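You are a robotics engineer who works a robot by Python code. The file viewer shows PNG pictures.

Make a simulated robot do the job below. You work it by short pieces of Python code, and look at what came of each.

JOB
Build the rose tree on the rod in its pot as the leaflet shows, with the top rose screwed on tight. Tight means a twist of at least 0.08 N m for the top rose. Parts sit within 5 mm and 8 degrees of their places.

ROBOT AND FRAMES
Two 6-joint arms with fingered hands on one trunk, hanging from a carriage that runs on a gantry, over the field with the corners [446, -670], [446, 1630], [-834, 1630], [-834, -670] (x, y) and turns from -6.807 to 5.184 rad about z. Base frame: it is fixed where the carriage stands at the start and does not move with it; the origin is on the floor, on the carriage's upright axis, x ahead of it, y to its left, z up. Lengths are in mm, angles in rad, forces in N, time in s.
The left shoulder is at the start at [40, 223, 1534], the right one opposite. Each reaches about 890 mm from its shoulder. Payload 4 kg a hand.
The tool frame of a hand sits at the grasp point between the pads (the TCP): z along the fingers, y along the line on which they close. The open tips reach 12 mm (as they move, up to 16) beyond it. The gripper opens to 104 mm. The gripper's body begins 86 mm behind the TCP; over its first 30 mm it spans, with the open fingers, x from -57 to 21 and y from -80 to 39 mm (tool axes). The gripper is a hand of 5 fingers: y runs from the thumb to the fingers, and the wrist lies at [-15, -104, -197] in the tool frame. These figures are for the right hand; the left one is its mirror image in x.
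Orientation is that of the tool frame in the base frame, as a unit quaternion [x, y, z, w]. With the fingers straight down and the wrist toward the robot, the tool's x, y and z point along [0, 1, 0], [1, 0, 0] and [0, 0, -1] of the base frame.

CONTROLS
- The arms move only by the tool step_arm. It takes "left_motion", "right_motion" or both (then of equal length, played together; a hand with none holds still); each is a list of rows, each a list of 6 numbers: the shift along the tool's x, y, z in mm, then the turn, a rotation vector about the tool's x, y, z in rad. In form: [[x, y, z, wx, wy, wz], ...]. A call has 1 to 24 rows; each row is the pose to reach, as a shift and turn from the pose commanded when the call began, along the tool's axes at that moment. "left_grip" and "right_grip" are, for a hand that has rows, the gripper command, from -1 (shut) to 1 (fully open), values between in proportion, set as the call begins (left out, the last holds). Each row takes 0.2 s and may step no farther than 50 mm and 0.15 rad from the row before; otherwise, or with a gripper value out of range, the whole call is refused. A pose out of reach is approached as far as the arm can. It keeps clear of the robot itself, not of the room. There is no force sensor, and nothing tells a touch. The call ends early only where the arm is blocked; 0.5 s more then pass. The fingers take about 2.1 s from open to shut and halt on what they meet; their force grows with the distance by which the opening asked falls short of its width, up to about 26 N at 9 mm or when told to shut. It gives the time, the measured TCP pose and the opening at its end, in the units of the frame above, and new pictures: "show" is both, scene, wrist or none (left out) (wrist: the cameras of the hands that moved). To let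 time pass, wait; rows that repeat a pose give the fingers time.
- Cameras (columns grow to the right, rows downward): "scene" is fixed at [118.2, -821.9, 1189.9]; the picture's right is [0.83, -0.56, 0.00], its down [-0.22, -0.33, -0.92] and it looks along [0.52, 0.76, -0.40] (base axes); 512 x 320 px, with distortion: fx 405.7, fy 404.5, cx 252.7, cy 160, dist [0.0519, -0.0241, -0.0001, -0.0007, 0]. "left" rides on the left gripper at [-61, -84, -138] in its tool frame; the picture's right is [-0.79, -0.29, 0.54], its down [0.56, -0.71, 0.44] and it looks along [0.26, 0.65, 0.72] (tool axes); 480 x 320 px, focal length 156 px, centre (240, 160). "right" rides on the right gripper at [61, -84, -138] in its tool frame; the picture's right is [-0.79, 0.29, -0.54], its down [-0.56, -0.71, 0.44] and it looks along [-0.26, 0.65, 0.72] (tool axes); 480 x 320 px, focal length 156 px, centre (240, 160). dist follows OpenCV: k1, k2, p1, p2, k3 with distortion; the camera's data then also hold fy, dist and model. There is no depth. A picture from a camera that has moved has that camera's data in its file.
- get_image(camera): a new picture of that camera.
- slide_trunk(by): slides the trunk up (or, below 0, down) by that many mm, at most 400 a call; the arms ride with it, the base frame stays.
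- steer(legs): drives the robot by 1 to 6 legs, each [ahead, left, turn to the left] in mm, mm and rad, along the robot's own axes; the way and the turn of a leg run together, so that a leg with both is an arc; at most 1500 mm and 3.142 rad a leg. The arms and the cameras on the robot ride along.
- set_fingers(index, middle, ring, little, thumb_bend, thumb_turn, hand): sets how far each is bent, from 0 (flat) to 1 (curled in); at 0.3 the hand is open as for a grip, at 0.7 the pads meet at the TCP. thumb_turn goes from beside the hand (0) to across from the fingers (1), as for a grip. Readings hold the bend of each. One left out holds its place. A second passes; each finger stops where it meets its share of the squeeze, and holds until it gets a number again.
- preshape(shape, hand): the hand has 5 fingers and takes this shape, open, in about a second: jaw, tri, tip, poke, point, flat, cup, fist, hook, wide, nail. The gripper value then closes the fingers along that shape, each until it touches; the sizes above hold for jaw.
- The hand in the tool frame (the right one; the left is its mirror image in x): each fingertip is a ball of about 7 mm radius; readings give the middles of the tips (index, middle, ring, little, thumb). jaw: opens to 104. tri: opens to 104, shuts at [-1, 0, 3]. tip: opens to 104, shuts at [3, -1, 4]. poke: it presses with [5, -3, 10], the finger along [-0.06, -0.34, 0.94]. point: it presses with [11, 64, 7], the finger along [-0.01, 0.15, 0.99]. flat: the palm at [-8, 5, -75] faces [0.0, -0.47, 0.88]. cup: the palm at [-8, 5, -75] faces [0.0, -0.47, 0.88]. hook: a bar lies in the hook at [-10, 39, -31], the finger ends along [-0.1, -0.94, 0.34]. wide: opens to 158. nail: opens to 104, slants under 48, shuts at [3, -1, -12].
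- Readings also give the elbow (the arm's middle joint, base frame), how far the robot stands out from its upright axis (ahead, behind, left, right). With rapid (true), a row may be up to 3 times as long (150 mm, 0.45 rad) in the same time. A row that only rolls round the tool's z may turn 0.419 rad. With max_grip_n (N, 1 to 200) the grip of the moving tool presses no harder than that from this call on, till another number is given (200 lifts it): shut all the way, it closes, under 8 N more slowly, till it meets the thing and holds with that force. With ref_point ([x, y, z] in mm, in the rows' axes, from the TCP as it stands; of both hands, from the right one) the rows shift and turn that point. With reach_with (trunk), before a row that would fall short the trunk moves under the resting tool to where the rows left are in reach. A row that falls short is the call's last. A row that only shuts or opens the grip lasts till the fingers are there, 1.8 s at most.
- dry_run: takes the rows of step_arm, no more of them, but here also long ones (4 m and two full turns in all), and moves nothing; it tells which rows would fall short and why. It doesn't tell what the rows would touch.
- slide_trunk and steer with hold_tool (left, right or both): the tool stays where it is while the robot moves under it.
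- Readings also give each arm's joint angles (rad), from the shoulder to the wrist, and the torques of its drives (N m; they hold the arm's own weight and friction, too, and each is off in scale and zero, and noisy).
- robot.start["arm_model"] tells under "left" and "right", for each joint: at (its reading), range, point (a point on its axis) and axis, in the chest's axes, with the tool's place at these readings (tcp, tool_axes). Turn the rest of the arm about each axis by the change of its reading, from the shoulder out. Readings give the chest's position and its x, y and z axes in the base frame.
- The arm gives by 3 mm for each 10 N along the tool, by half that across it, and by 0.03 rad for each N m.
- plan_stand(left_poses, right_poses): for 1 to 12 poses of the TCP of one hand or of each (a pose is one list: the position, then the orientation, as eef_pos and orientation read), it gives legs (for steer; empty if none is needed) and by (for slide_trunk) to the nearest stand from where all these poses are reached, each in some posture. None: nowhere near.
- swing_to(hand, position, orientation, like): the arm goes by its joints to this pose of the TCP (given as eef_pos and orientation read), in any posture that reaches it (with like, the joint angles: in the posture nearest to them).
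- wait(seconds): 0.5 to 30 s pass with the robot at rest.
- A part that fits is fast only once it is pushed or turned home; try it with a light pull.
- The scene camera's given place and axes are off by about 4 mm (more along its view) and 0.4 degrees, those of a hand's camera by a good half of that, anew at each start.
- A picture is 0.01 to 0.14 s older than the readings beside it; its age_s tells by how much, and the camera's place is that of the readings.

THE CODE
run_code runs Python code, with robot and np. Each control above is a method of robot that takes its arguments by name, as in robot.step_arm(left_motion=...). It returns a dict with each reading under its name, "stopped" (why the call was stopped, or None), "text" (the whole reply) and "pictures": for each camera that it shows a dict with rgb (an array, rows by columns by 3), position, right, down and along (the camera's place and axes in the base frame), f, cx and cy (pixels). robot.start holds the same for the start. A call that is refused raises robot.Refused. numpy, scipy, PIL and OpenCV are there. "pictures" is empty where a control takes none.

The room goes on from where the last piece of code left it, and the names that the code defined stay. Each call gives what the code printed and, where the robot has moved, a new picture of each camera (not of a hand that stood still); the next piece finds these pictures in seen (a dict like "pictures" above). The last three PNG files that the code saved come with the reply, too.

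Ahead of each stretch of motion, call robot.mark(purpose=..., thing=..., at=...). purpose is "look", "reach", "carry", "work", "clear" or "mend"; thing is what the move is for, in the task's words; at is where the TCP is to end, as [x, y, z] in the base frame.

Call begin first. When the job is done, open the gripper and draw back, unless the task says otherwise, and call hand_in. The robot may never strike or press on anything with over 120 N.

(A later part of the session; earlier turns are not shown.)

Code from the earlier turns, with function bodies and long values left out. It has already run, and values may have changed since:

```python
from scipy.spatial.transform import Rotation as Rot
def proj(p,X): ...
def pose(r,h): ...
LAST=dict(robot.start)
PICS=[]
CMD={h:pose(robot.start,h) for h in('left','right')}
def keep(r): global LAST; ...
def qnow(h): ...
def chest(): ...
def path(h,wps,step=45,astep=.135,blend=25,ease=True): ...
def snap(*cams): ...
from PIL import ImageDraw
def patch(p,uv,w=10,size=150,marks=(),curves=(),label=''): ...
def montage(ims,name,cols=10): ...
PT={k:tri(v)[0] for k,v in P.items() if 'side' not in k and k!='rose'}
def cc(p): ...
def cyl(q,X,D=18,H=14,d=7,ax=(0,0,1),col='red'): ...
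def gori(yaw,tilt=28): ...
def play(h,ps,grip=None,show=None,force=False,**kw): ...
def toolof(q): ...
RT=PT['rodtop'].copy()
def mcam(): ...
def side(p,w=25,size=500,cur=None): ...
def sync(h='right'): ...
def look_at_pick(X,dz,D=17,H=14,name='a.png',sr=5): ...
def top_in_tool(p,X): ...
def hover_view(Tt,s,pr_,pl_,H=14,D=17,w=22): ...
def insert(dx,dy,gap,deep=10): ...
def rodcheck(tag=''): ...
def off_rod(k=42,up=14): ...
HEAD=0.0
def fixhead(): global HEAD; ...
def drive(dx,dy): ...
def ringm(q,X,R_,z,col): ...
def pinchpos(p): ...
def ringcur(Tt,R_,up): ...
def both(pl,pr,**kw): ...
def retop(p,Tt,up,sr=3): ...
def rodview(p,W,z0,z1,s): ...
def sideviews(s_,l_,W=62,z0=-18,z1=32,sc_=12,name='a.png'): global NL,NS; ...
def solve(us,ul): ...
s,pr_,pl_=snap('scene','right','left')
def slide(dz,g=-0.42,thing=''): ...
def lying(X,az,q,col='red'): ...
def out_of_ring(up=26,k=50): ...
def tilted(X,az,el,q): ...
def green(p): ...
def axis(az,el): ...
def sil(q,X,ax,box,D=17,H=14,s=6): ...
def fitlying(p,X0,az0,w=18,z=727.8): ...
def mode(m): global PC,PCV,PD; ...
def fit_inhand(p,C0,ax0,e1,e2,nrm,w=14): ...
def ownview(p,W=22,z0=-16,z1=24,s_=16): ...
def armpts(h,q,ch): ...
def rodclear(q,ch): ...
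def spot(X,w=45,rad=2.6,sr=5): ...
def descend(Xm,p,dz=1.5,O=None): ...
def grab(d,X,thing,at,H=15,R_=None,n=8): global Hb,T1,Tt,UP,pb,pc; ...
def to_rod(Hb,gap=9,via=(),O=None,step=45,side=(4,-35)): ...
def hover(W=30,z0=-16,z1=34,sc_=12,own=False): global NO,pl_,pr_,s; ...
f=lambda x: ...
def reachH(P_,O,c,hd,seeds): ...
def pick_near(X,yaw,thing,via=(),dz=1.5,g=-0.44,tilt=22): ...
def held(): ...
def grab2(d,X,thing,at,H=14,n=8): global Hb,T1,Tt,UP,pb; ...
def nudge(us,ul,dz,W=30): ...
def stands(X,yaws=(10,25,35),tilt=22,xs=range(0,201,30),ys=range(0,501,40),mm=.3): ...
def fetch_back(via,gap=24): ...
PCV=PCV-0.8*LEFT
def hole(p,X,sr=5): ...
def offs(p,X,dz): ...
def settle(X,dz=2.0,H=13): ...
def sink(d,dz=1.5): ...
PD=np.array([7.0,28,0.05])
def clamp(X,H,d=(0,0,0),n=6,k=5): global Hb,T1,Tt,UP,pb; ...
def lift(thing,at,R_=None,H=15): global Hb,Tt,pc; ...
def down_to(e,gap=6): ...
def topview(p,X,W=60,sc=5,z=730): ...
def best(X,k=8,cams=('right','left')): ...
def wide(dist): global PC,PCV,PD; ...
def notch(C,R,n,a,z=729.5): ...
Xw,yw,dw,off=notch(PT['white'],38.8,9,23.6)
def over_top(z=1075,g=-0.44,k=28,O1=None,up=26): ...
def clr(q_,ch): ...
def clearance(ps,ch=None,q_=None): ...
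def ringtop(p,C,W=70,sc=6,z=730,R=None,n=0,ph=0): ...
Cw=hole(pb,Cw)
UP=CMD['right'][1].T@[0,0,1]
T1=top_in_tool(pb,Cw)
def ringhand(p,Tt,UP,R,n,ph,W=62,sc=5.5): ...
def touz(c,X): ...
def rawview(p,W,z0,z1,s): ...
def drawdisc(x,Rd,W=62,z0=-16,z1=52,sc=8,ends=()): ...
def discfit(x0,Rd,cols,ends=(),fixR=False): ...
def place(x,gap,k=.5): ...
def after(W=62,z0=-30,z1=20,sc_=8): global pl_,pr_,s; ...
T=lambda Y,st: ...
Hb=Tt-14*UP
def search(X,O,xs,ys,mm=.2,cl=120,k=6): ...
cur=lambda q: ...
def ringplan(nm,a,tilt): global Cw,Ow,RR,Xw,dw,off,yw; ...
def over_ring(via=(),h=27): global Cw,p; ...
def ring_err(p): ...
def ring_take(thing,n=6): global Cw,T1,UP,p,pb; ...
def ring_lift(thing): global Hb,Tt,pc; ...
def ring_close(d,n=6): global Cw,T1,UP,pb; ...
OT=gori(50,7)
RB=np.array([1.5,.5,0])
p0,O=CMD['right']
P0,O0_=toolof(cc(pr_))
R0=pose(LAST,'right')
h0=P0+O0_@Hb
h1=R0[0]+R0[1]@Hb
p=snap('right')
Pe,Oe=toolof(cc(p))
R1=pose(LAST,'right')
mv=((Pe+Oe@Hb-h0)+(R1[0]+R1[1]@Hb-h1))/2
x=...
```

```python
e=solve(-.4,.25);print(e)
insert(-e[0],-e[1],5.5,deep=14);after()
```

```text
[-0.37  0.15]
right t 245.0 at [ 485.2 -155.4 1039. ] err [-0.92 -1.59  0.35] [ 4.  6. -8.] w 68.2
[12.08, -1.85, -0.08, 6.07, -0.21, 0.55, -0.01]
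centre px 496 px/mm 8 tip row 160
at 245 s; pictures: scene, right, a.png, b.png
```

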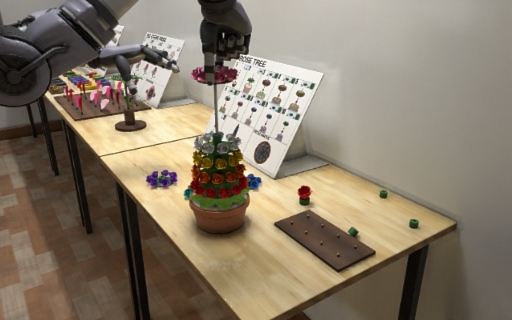

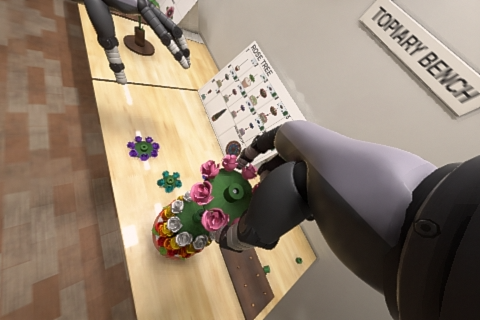

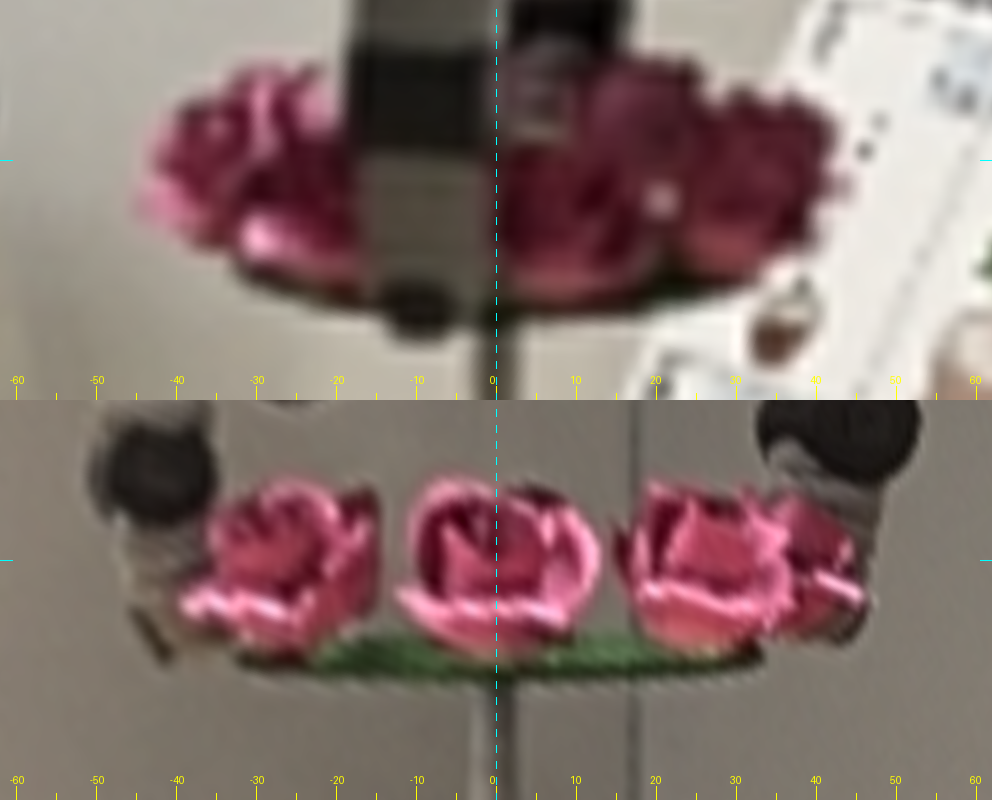

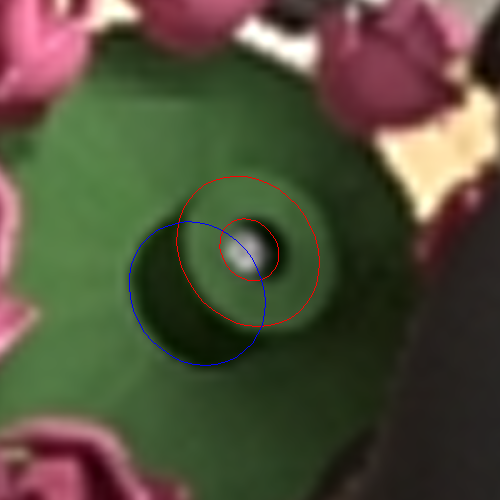

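```python
def ring_release(dz,g,thing,z0=-150):
    p0,O=CMD['right'];r=play('right',path('right',[(p0-[0,0,10],O,10),(p0-[0,0,dz],O,19)]));print(r['right_joint torques']);held()
    a=snap('left')
    robot.mark(purpose='clear',thing=thing,at=(CMD['right'][0]+[20,-40,60]).tolist())
    r=play('right',[CMD['right']],grip=g,max_grip_n=20);print(r['right_joint torques'])
    s_,l_=snap('scene','left')
    montage([rodview(p,58,z0,40,4)[0] for p in(a,l_,s_)],'a.png',3)
ring_release(48,0.68,'pink ring')
```

```text
right t 245.9 at [ 486.1 -156.   989.5] err [-0.02 -2.19 -1.15] [ 7.  7. -8.] w 68.2
[11.35, -1.83, 0.04, 7.03, -0.27, 0.56, -0.01]
tips apart 82.2
right t 247.6 at [ 486.2 -155.9  989.7] err [ 0.08 -2.09 -0.95] [  4.   2. -10.] w 86.3
[11.12, -1.27, 0.1, 6.62, -0.15, 0.43, 0.0]
at 248 s; pictures: scene, right, a.png
```

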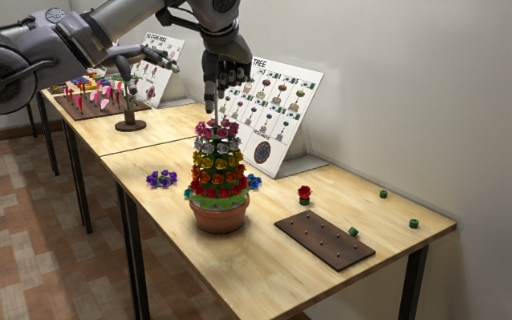

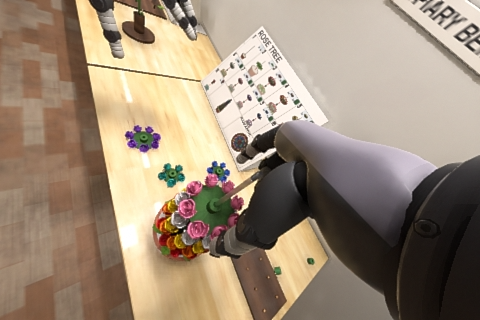

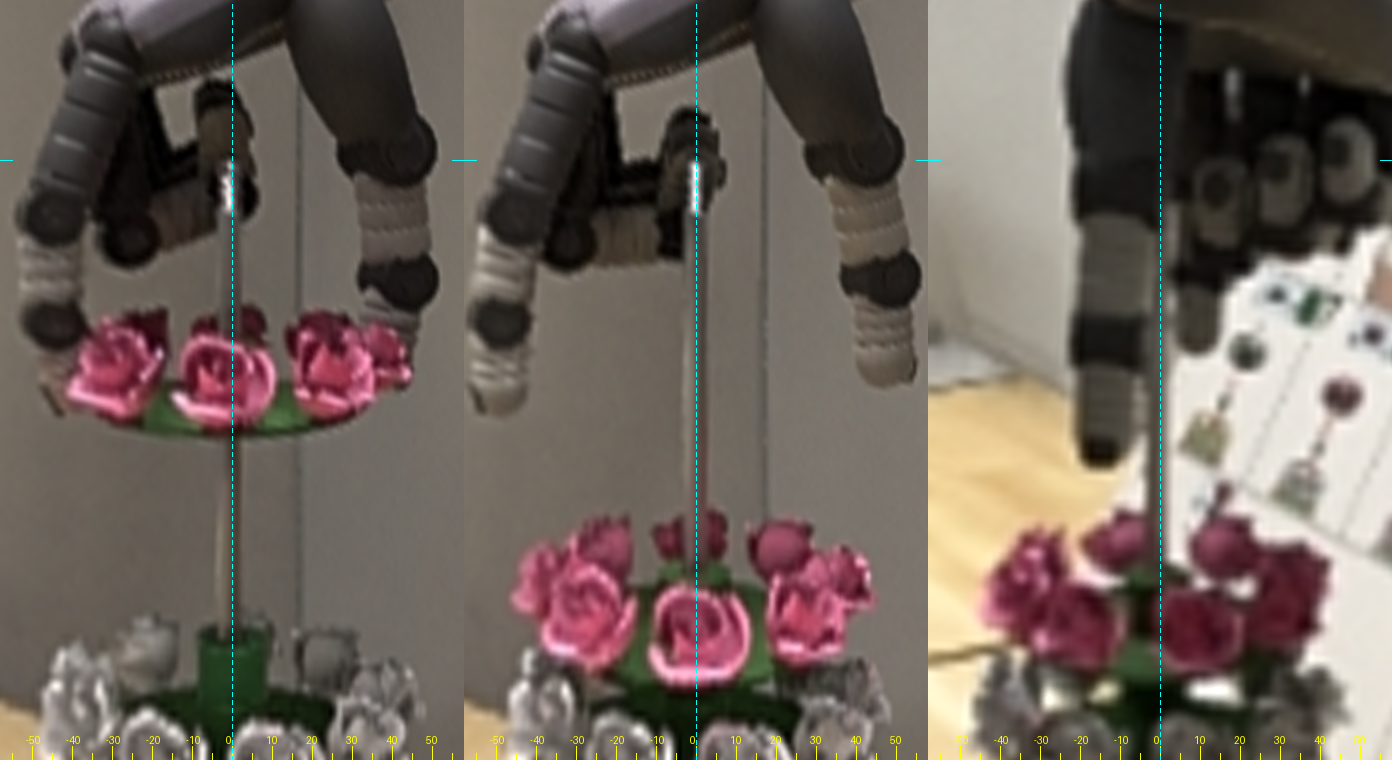

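```python
PDw=PD.copy();mode('tip');H0=HEAD;HEAD=0.
for nm in('spH','spG'):
    for y in(-10,0,15,30): print(nm,y,search(PT[nm]-[0,0,2],gori(y,22),range(160,341,20),range(-240,41,20),mm=.3,cl=130,k=3))
HEAD=H0
pp=[p for p in PICS if p['cam']=='right' and p['rd'] and abs(p['rd']['time']-198.2)<.2][0]
im=topview(pp,np.array([830,-150.,0]),130,3.5,z=719.3);d=ImageDraw.Draw(im)
for x_ in(880,890,900,910): y_=(130-(x_-830))*3.5;d.line([0,y_,60,y_],fill='red');d.text((64,y_-5),str(x_),fill='red');d.line([850,y_,910,y_],fill='red')
im.save('a.png')
pp2=[p for p in PICS if p['cam']=='right' and p['rd'] and 116<p['rd']['time']<119.5];print([(p['rd']['time']) for p in pp2])
im=topview(pp2[0],np.array([830,-300.,0]),130,3.5,z=719.3);d=ImageDraw.Draw(im)
for x_ in(880,890,900,910): y_=(130-(x_-830))*3.5;d.line([0,y_,60,y_],fill='red');d.text((64,y_-5),str(x_),fill='red');d.line([850,y_,910,y_],fill='red')
im.save('b.png')
```

```text
spH -10 [(260, 240, -100, 0.32, 221), (263, 260, -40, 0.37, 199), (267, 260, -60, 0.37, 204)]
spH 0 [(267, 260, -60, 0.31, 223), (272, 260, -80, 0.4, 226), (278, 240, -140, 0.33, 250)]
spH 15 [(291, 280, -80, 0.31, 249), (295, 260, -140, 0.3, 270), (297, 280, -100, 0.41, 252)]
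spH 30 [(323, 300, -120, 0.35, 277), (330, 320, -80, 0.39, 262), (331, 300, -140, 0.43, 280)]
spG -10 [(306, 300, -60, 0.31, 133)]
spG 0 [(300, 300, 0, 0.37, 138), (301, 300, -20, 0.4, 140), (301, 300, 20, 0.31, 140)]
spG 15 [(320, 320, 0, 0.32, 168), (321, 320, -20, 0.39, 166), (322, 320, -40, 0.44, 167)]
spG 30 [(342, 340, -40, 0.34, 199), (345, 340, -60, 0.4, 199), (349, 340, -80, 0.43, 202)]
[116.6, 119.0]
at 248 s; pictures: a.png, b.png
```

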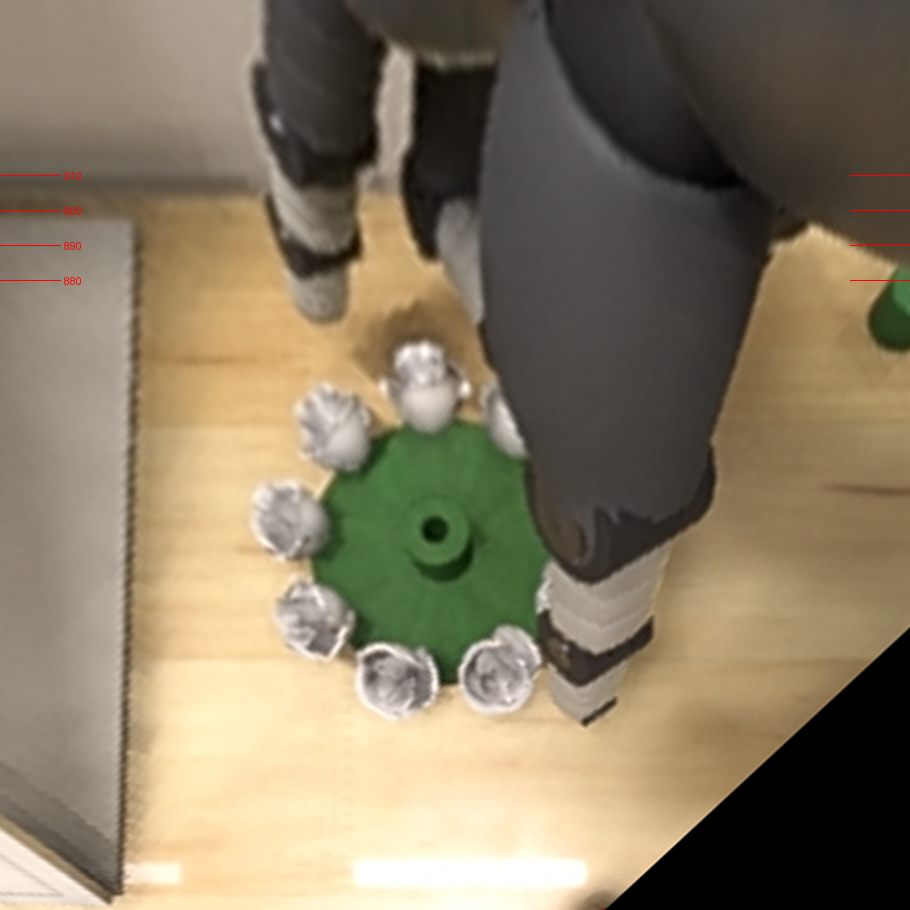

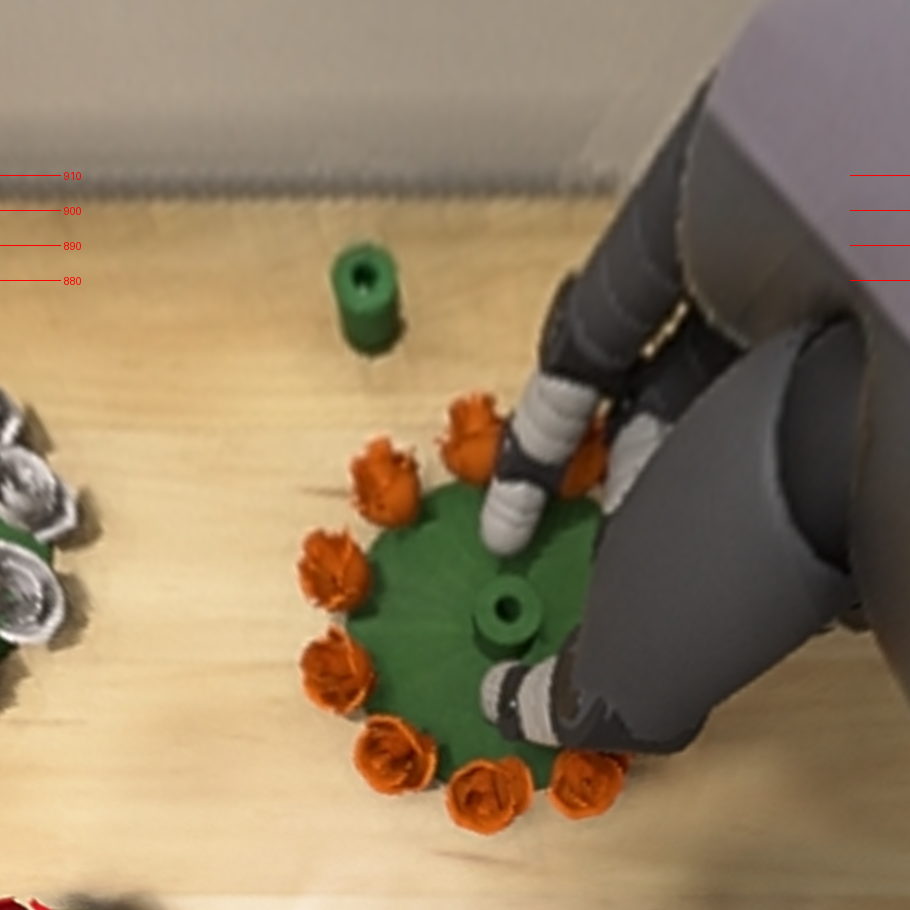

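```python
X=PT['spH'].copy();O1=gori(10,22)
robot.mark(purpose='reach',thing='spacer',at=X.tolist())
over_top(1072,g=-0.44,O1=gori(30,22),up=16,k=40)
ch=chest();drive(277-ch[0],-85-ch[1])
T=lambda Y,st:(np.array(Y)-O1@PCV+[3,-1,0],O1,st)
ps=path('right',[T(X+[0,0,75],45),T(X+[0,0,35],35),T(X+[0,0,11],14)]);clearance(ps[::2]+ps[-1:])
r=play('right',ps,grip=-0.44,max_grip_n=20);print(r['chest position'])
p=snap('right');Xm,d,al,lf=offs(p,X,2.0);print(Xm)
def showpick(p,Xm): patch(p,(232,194),32,560,curves=cyl(cc(p),Xm,17,14),marks=[(proj(mcam(),PCV)[0],'cyan')]).save('a.png')
showpick(p,Xm)
```

```text
right t 249.5 at [ 521.3 -177.2 1073.4] err [1.5 0.4 1.4] [ 1. 11. -8.] w 28.2
steer 251.8 [280.6, -85.4, -0.028] [283.2, -85.0, 1408.3] -0.0315 [802.3, -276.8, 1073.1]
[ 804. -295. 1035.] 0.35 [193, 216] [453.0, -336.0, 1092.0]
[ 807. -331.  960.] 0.6 [221, 225] [425.0, -361.0, 1085.0]
[ 811. -367.  884.] 0.75 [238, 238] [416.0, -376.0, 1084.0]
[ 814. -403.  809.] 0.8 [243, 252] [431.0, -384.0, 1091.0]
[ 814. -403.  760.] 0.65 [236, 252] [460.0, -379.0, 1102.0]
[ 814. -403.  747.] 0.54 [236, 254] [472.0, -378.0, 1108.0]
right t 254.6 at [ 808.8 -403.2  746. ] err [-5.1  -0.63 -0.53] [-3. 10. -8.] w 29.4
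[283.4, -85.1, 1408.3]
  shift [  3.14   1.68 -14.07] along 3.4 left 1.1
[ 812.44 -399.76  733.37]
at 255 s; pictures: scene, right, left, a.png
```

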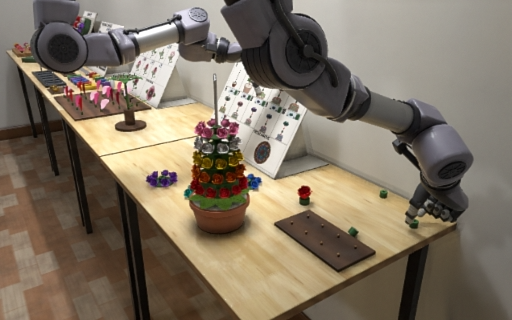

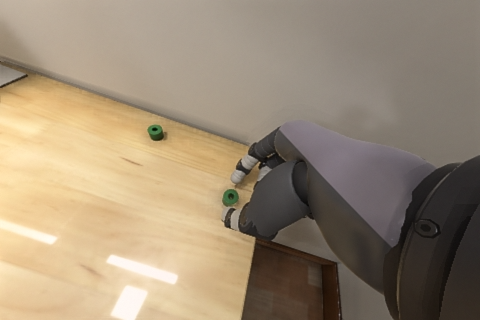

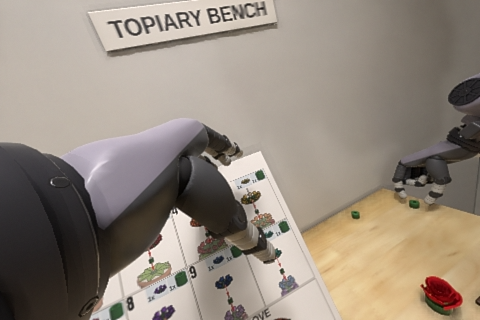

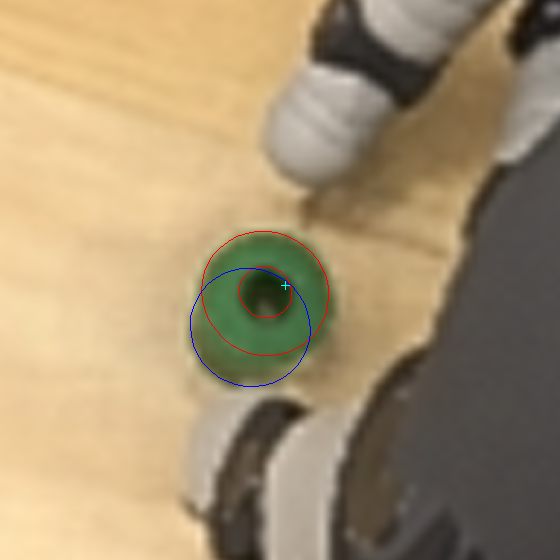

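```python
def take_spacer(d,k=(1,1,1)):
    global p,Xm,al,lf,dd_
    p0,O=CMD['right'];d=d*k;play('right',[(p0+[d[0],d[1],d[2]*.55],O),(p0+d,O)])
    p=snap('right');Xm,dd_,al,lf=offs(p,Xm,2.0)
    if abs(lf)<.9 and abs(al)<2.4 and abs(dd_[2])<1.6: clamp(Xm,14);held()
    else: showpick(p,Xm)
take_spacer(d,(.9,.8,1))
```

```text
right t 255.5 at [ 811.4 -400.6  733. ] err [-5.33  0.63  0.53] [-3. 10. -8.] w 29.4
  shift [ 1.67 -2.02  0.06] along 1.3 left -2.3
at 255 s; pictures: scene, right, a.png
```

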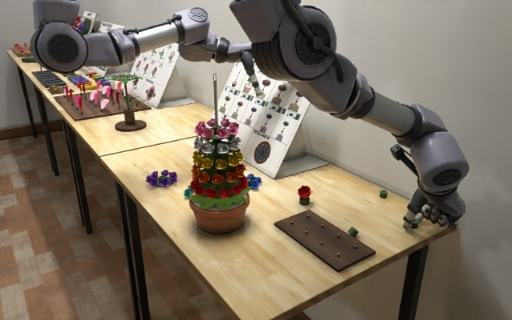

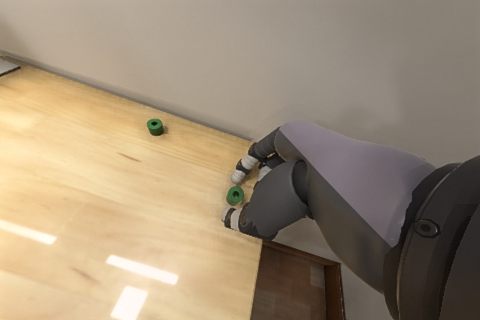

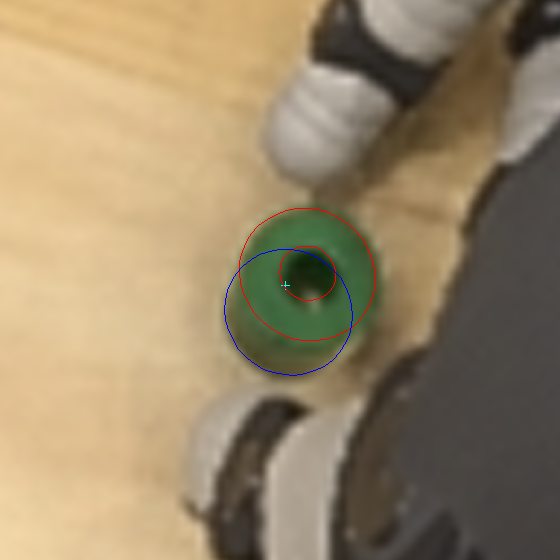

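```python
p0,O=CMD['right'];play('right',[(p0+[.9,-2.1,0],O)])
p=snap('right');Xm,dd_,al,lf=offs(p,Xm,2.0)
if abs(lf)<.9 and abs(al)<2.4 and abs(dd_[2])<1.6: clamp(Xm,14);held()
else: showpick(p,Xm)
```

```text
right t 256.0 at [ 811.7 -402.7  733.9] err [-5.93  0.63  1.43] [-3.  7. -9.] w 29.4
  shift [ 0.16  0.32 -0.24] along 0.2 left 0.3
right t 258.3 at [ 811.4 -402.6  733.7] err [-6.23  0.73  1.23] [-3. 10. -8.] w 12.1
[ 6.3 10.7  3.8] [ -1.6 -13.5   3.6]
  shift [ 0.78 -0.59  0.01] along 0.7 left -0.7
top in tool [2.19 0.16 0.98]
tips apart 25.5
at 258 s; pictures: scene, right, a.png
```

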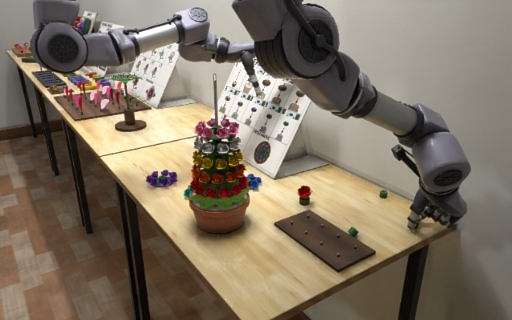

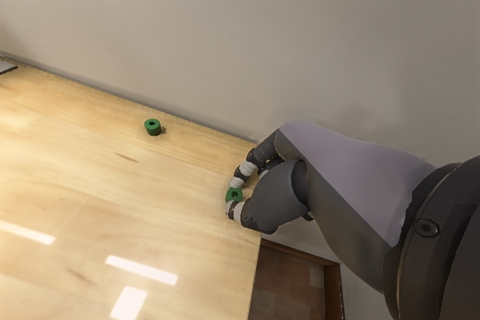

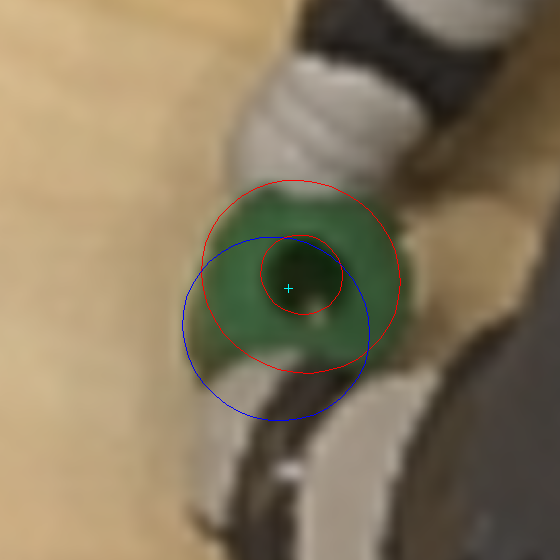

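```python
def drive2(x,y,hd=0.):
    "to this stand and heading, by one leg"
    ch=chest();th=hd-HEAD;a=-(HEAD+th/2);c,s_=np.cos(a),np.sin(a);dx,dy=x-ch[0],y-ch[1]
    r=keep(robot.steer(legs=[[float(c*dx-s_*dy),float(s_*dx+c*dy),float(th)]]));fixhead();sync('left');sync('right');print('steer',r['time'],r['chest position'],round(HEAD,4),r['right_eef_pos']);return r
HOME=np.array([0,6.,0])
def fetch_back(via,gap=22):
    ch=chest();Rz=Rot.from_euler('z',HEAD).as_matrix();tg=Rz@(RT+RB+[0,0,gap]-OT@Hb-HOME)+np.r_[ch[:2],0]
    play('right',path('right',list(via)+[(tg,Rz@OT,42)]));held()
    drive2(*HOME[:2]);held()
    p=snap('right');Pe,Oe=toolof(cc(p));Pp,Oo=pose(LAST,'right');e=(Pe+Oe@Hb+Pp+Oo@Hb)/2-RT;print('hole - tip',e);return e
robot.mark(purpose='carry',thing='spacer',at=(RT+[0,0,20]).tolist())
OT=gori(35,22);RB=np.array([2.,1.5,0]);p0,O=CMD['right']
e=fetch_back([(p0+[0,0,6],O,6),(p0+[0,0,26],O,20)])
pc=snap('right');Tt=retop(pc,T1,UP);Hb=Tt-14*UP;print(Tt-T1)
hover(30,-16,44,12)
```

```text
right t 261.0 at [ 761.  -262.7 1070.8] err [-3.3  -2.5  -3.86] [-5.  8. -7.] w 12.1
tips apart 25.7
steer 263.3 [-2.1, 5.6, 1407.8] 0.0004 [481.2, -156.5, 1071.8]
tips apart 25.7
hole - tip [-3.31 -0.93 19.51]
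[-0.05  0.85 -0.1 ]
own [-2.71 -0.39 19.85]
reading [-2.27 -0.99 19.14]
centre px 360 px/mm 12 tip row 528
at 263 s; pictures: scene, right, left, a.png
```

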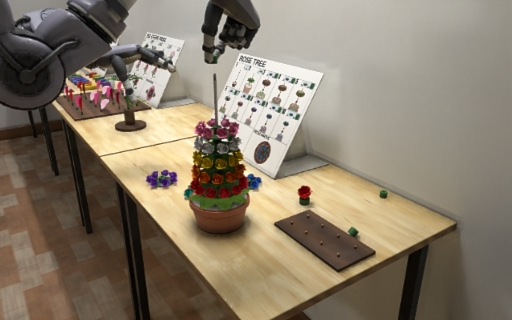

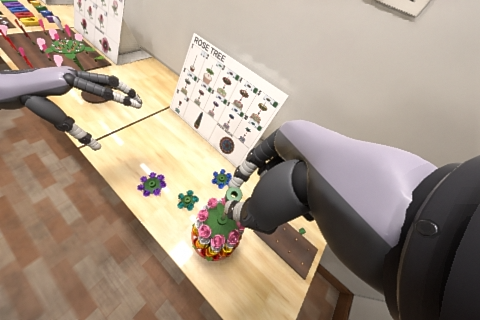

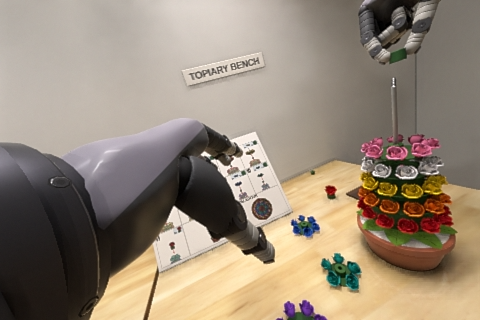

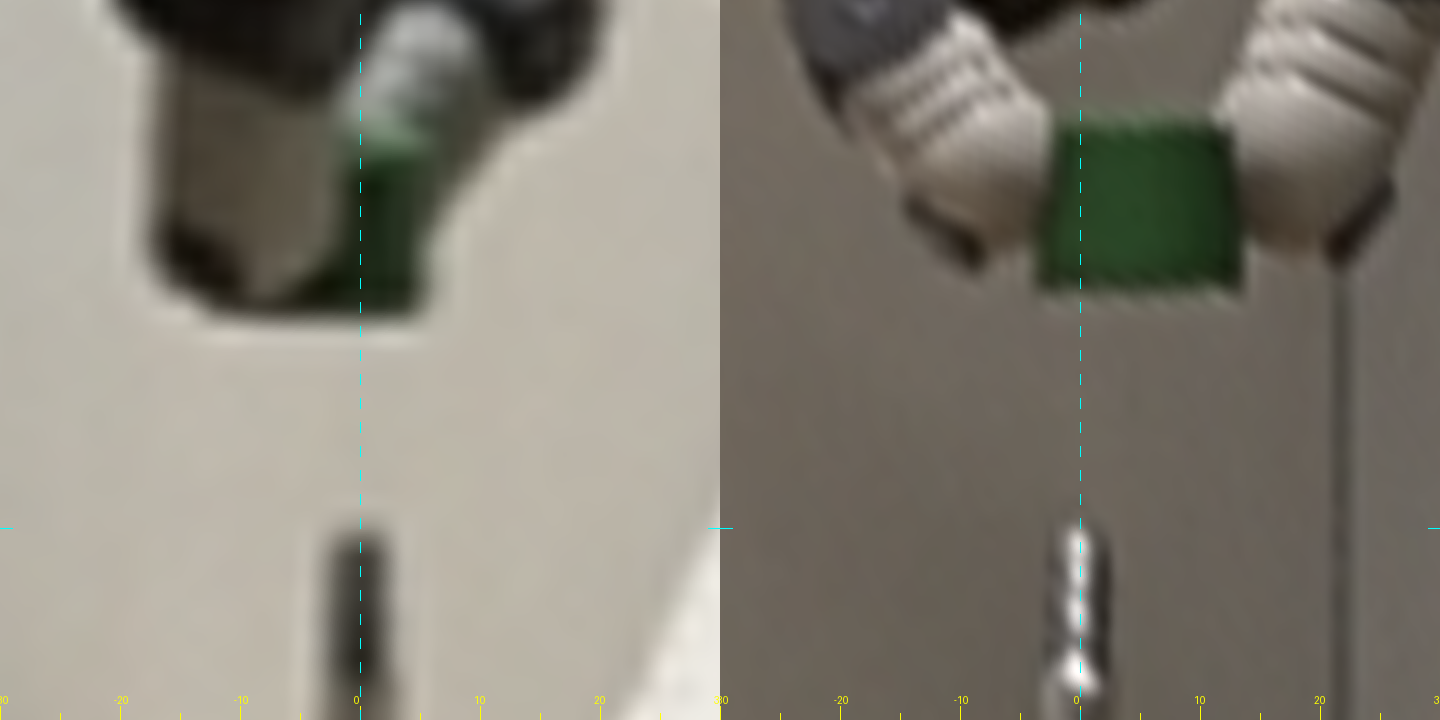

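```python
nudge(-3.0,5.05,14.5)
```

```text
[-4.6  -2.15]
right t 264.2 at [ 483.8 -152.5 1057. ] err [-2.    1.85 -0.3 ] [ 1.  8. -3.] w 12.1
own [ 0.23 -0.23  5.04]
reading [0.33 3.01 4.35]
centre px 360 px/mm 12 tip row 408
at 264 s; pictures: scene, right, a.png
```

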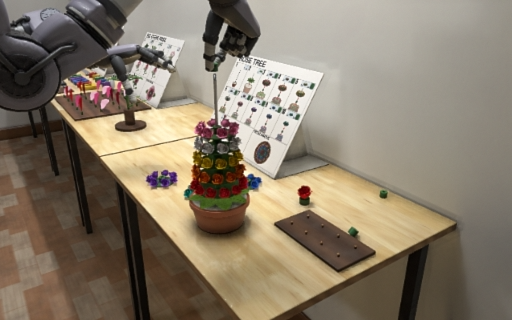

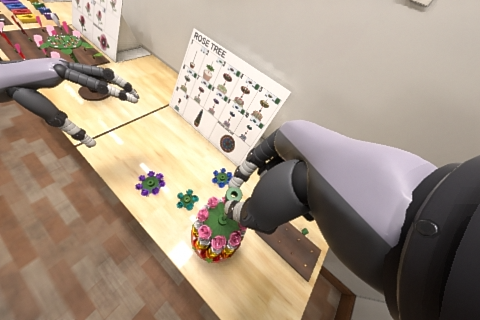

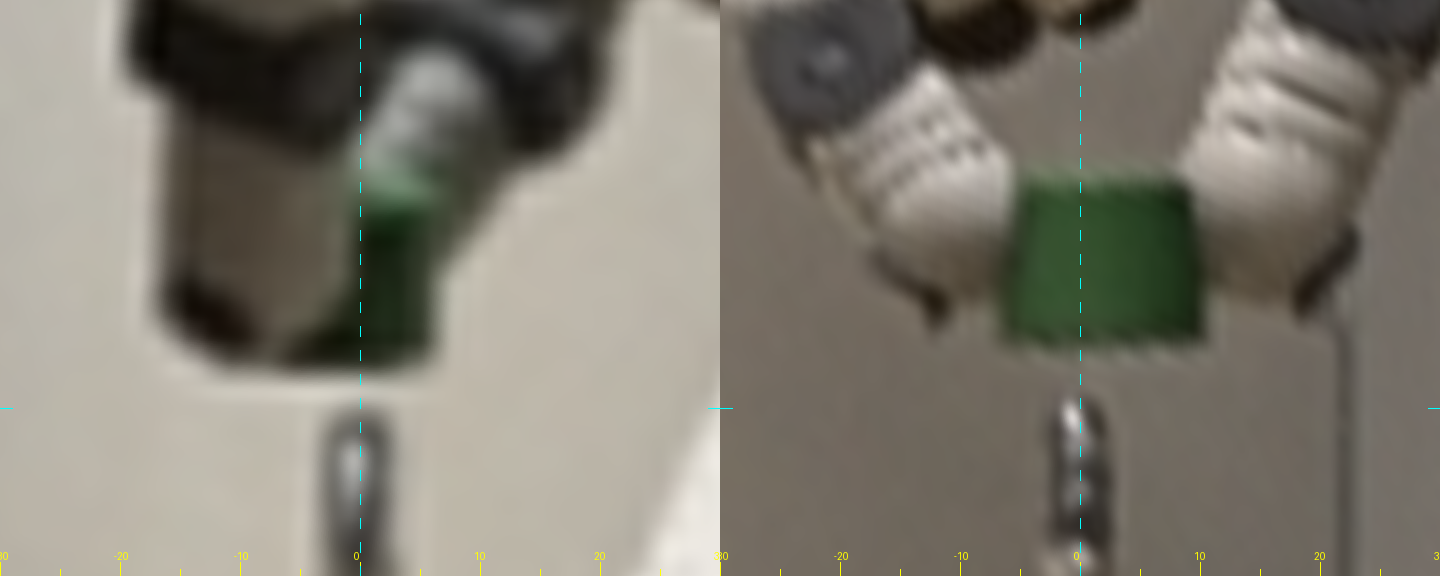

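```python
e=solve(-1.85,1.9);print(e)
p0,O=CMD['right'];r=play('right',[(p0+[-e[0],-e[1],-z],O) for z in(.5,2,6,11,17.5)]);print(r['right_joint torques']);after(30,-24,20,12)
```

```text
[-2.16 -0.09]
right t 266.1 at [ 488.3 -154.9 1041.1] err [ 0.34 -0.64  1.3 ] [-1.  9. -2.] w 12.0
[12.59, 0.48, 0.11, 6.2, -0.22, 0.66, -0.01]
centre px 360 px/mm 12 tip row 240
at 266 s; pictures: scene, right, a.png, b.png
```

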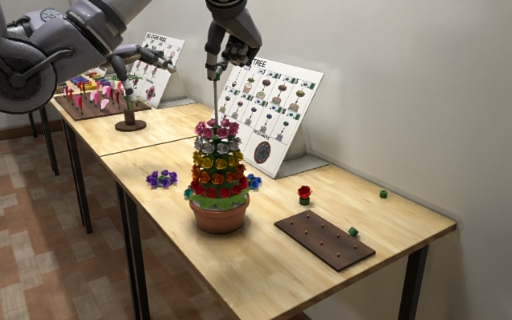

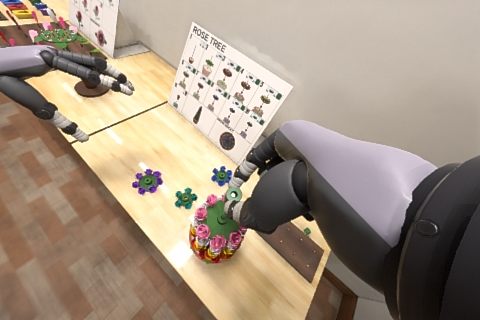

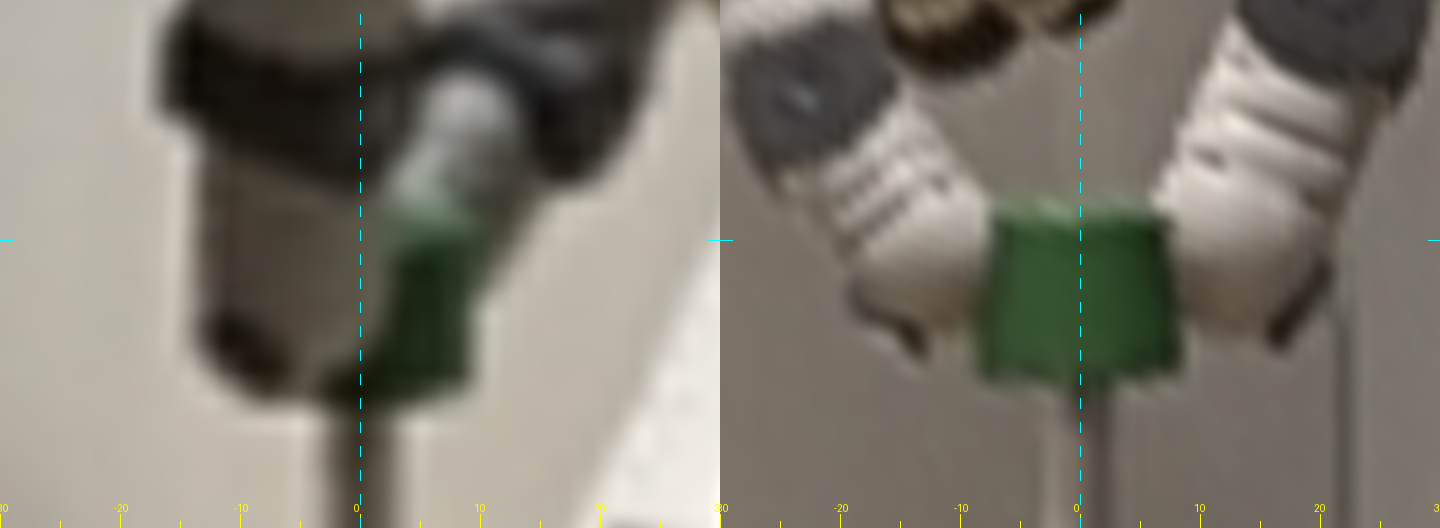

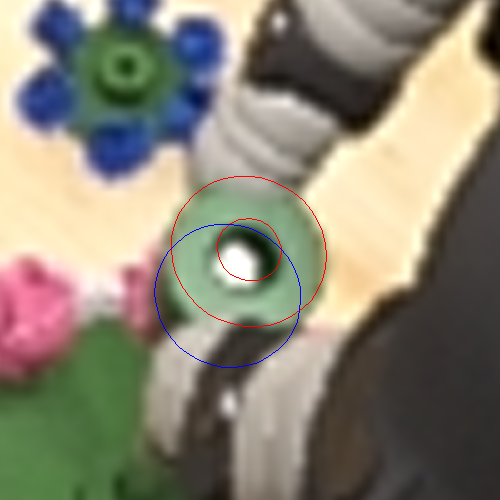

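```python
robot.mark(purpose='carry',thing='spacer',at=(CMD['right'][0]-[0,0,90]).tolist())
slide(90,g=-0.52,thing='spacer')
```

```text
right t 267.3 at [ 488.3 -152.8  949.8] err [0.34 1.46 0.  ] [-1.  9. -2.] w 11.7
moved [  0.    2.1 -91.3] [11.17, -0.56, 0.18, 7.01, -0.27, 0.69, -0.03]
right t 268.7 at [ 488.6 -152.7  950.1] err [0.64 1.56 0.3 ] [-1.  9. -2.] w 25.4
rod [-2.05, -2.5] [-1.95, -0.1]
at 269 s; pictures: scene, right, a.png
```

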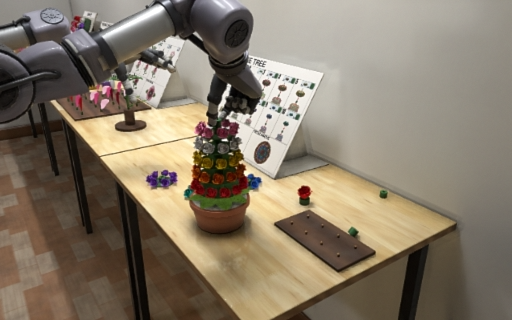

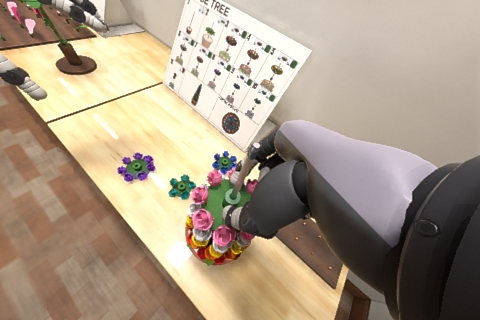

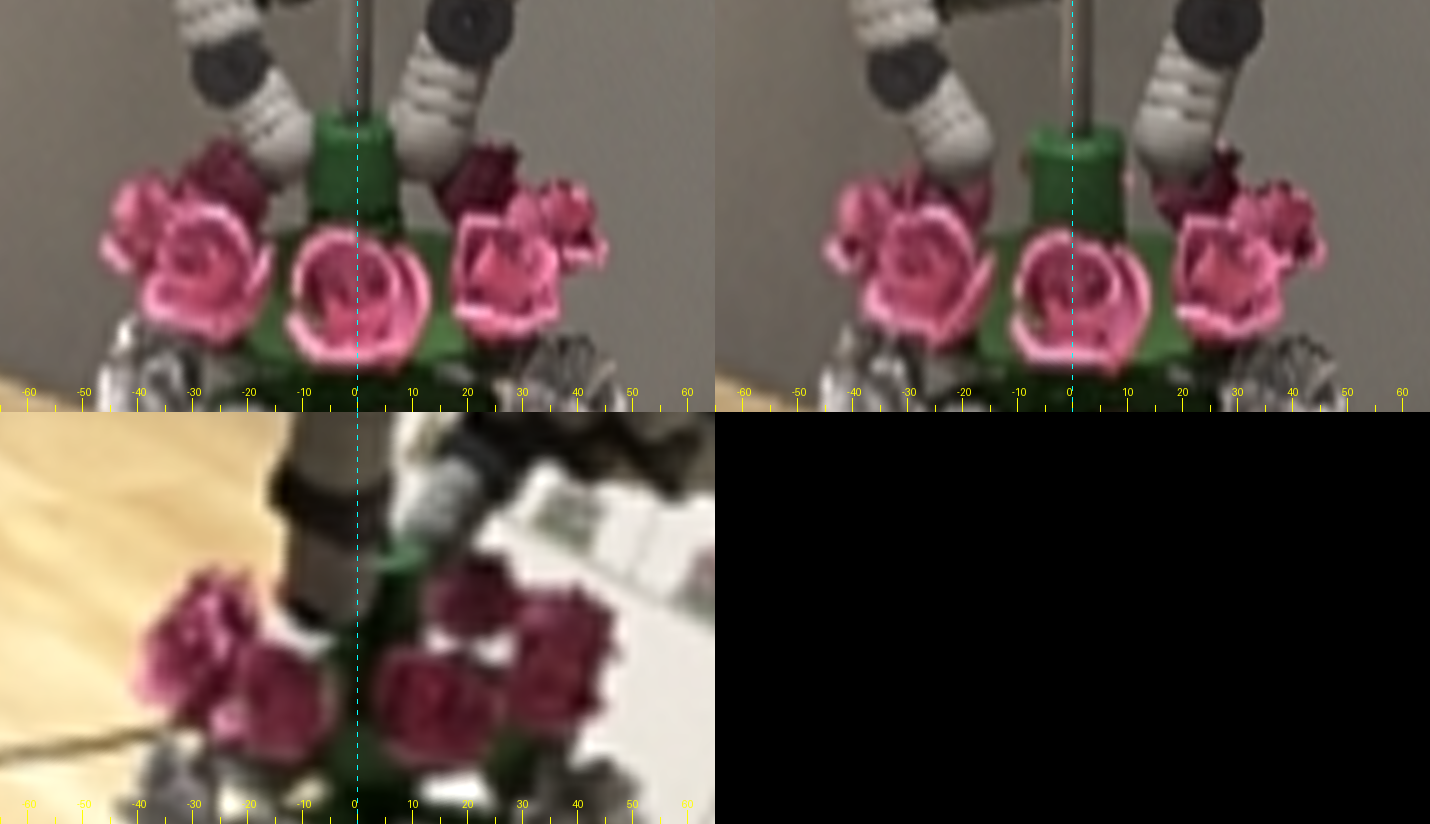

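```python
g=ringplan('purple',28.4,5);print(g)
robot.mark(purpose='reach',thing='purple ring',at=Xw.tolist())
over_top(1072,g=g,O1=gori(42,10),up=20)
drive2(0,262)
over_ring()
```

```text
[460.8   90.56 729.5 ] 41.25714285714287 74.59686786930104
0.48840130517886593
right t 270.1 at [ 498.9 -177.1 1072. ] err [-2.96  0.21  0.  ] [-1.  3.  1.] w 77.6
steer 272.2 [0.3, 253.1, 1410.4] 0.0022 [502.8, 71.8, 1070.3]
(0.25, 0.13)
right t 274.2 at [460.7  89.5 758.3] err [-4.89  1.35 -1.61] [ 1.  6. -4.] w 77.6
[9.0, -1.06, 0.03, 7.31, -0.34, 0.41, 0.03] [0.3, 253.4, 1410.4]
[455.63  98.41 734.5 ] [457.19  90.02 754.35]
at 274 s; pictures: scene, right, left, a.png
```

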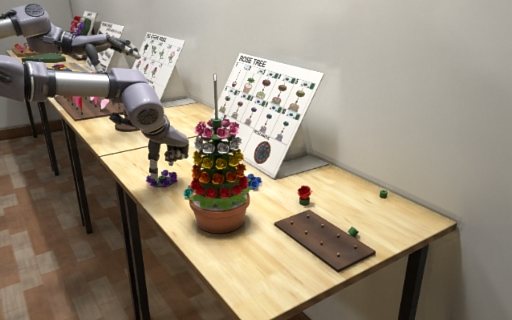

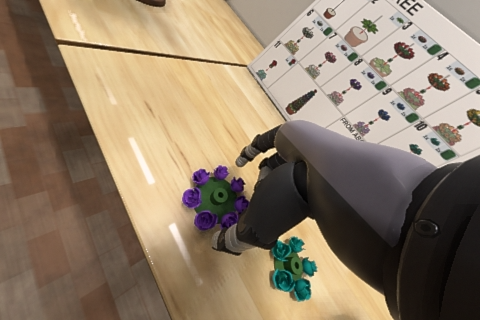

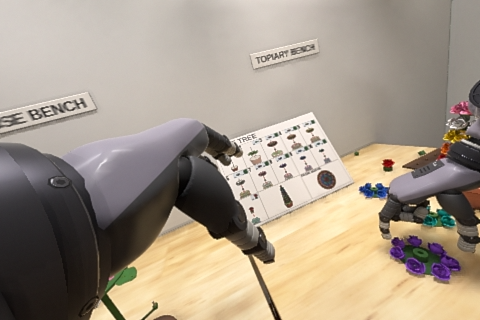

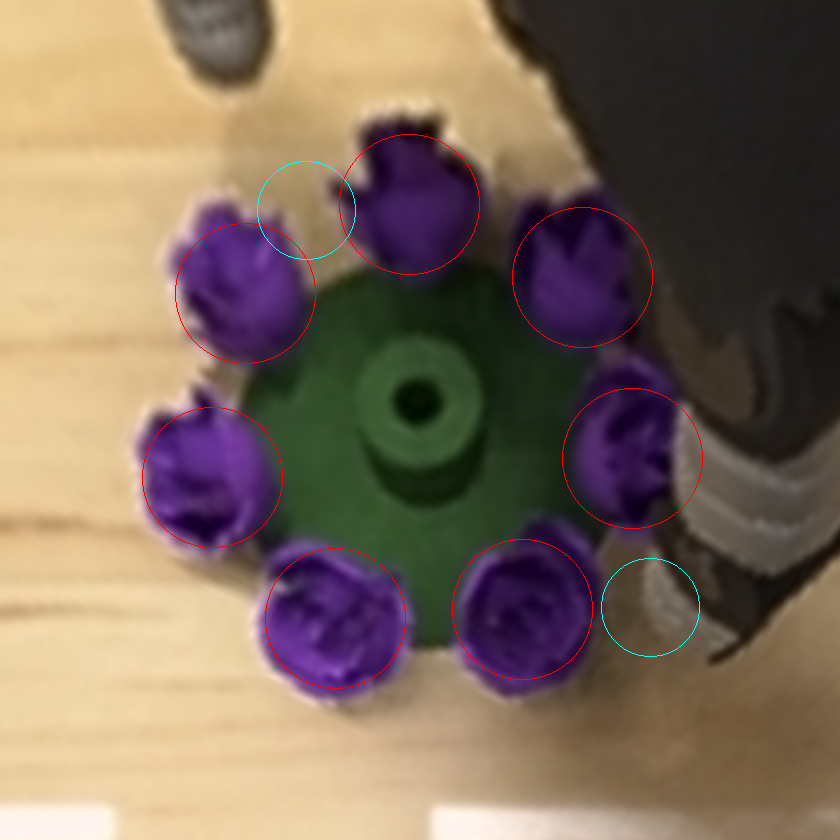

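```python
def ring_down():
    global p,Cw
    d=ring_err(p);p0,O=CMD['right'];r=play('right',path('right',[(p0+[d[0],d[1],-10],O,10),(p0+d,O,8)]));print(r['right_joint torques'])
    p=snap('right');C0=Cw;Cw=hole(p,Cw);d=ring_err(p);print('ring moved',Cw-C0,'left to go',d);ringtop(p,Cw,60,5.5,R=RR[0],n=RR[1],ph=RR[2]).save('b.png')
    return d,np.abs(d).max()<3.6 and np.linalg.norm(Cw-C0)<3
d,ok=ring_down()
if ok: ring_close(d*.8)
```

```text
right t 275.3 at [464.2  90.8 736.3] err [-4.54  1.46  0.94] [-0.  9. -6.] w 77.6
[9.59, -1.39, 0.16, 6.96, -0.27, 0.34, 0.04]
ring moved [0.4  1.01 0.  ] left to go [-1.06 -0.05 -4.03]
at 275 s; pictures: scene, right, b.png
```

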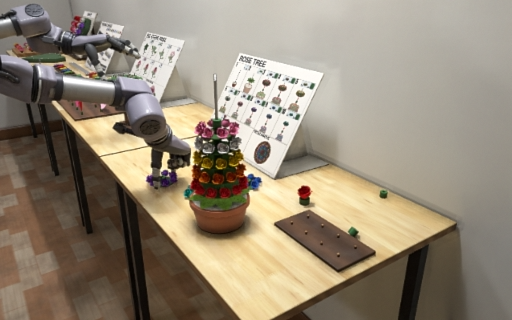

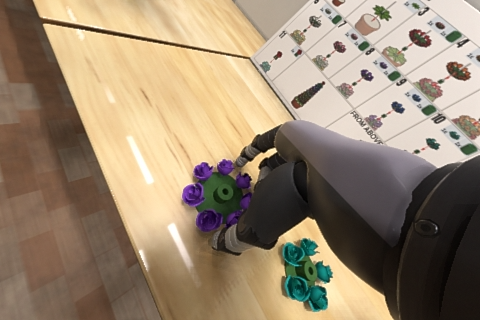

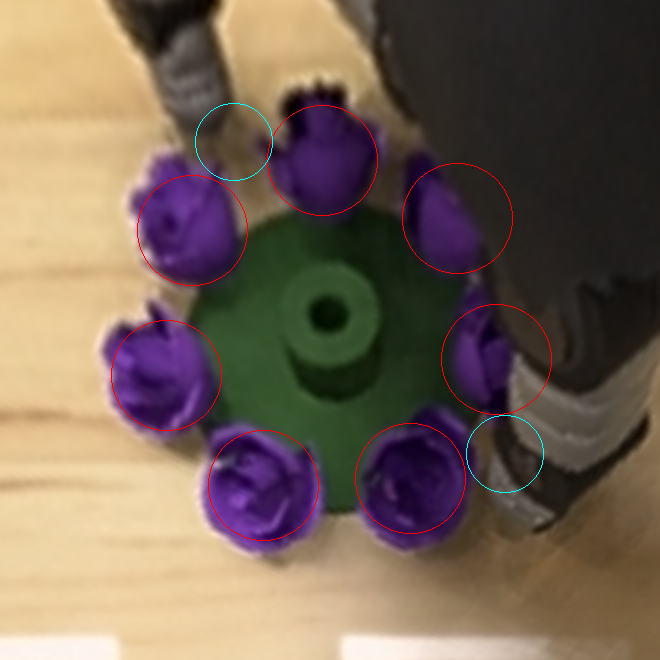

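```python
ring_close(d*[.6,.6,1.0])
```

```text
right t 276.8 at [463.7  90.2 732.2] err [-4.41  0.89  0.87] [ 1.  6. -6.] w 60.4
[ 9.6 34.9  3.7] [ -1.2 -39.4   2.7] apart 75.1 expected 74.6 [10.06, -0.95, 0.08, 6.74, -0.25, 0.28, 0.01]
ring moved [1.61 0.53 0.  ] [462.49  93.13 729.89]
[11.66 -1.31 -0.71]
at 277 s; pictures: scene, right, a.png
```

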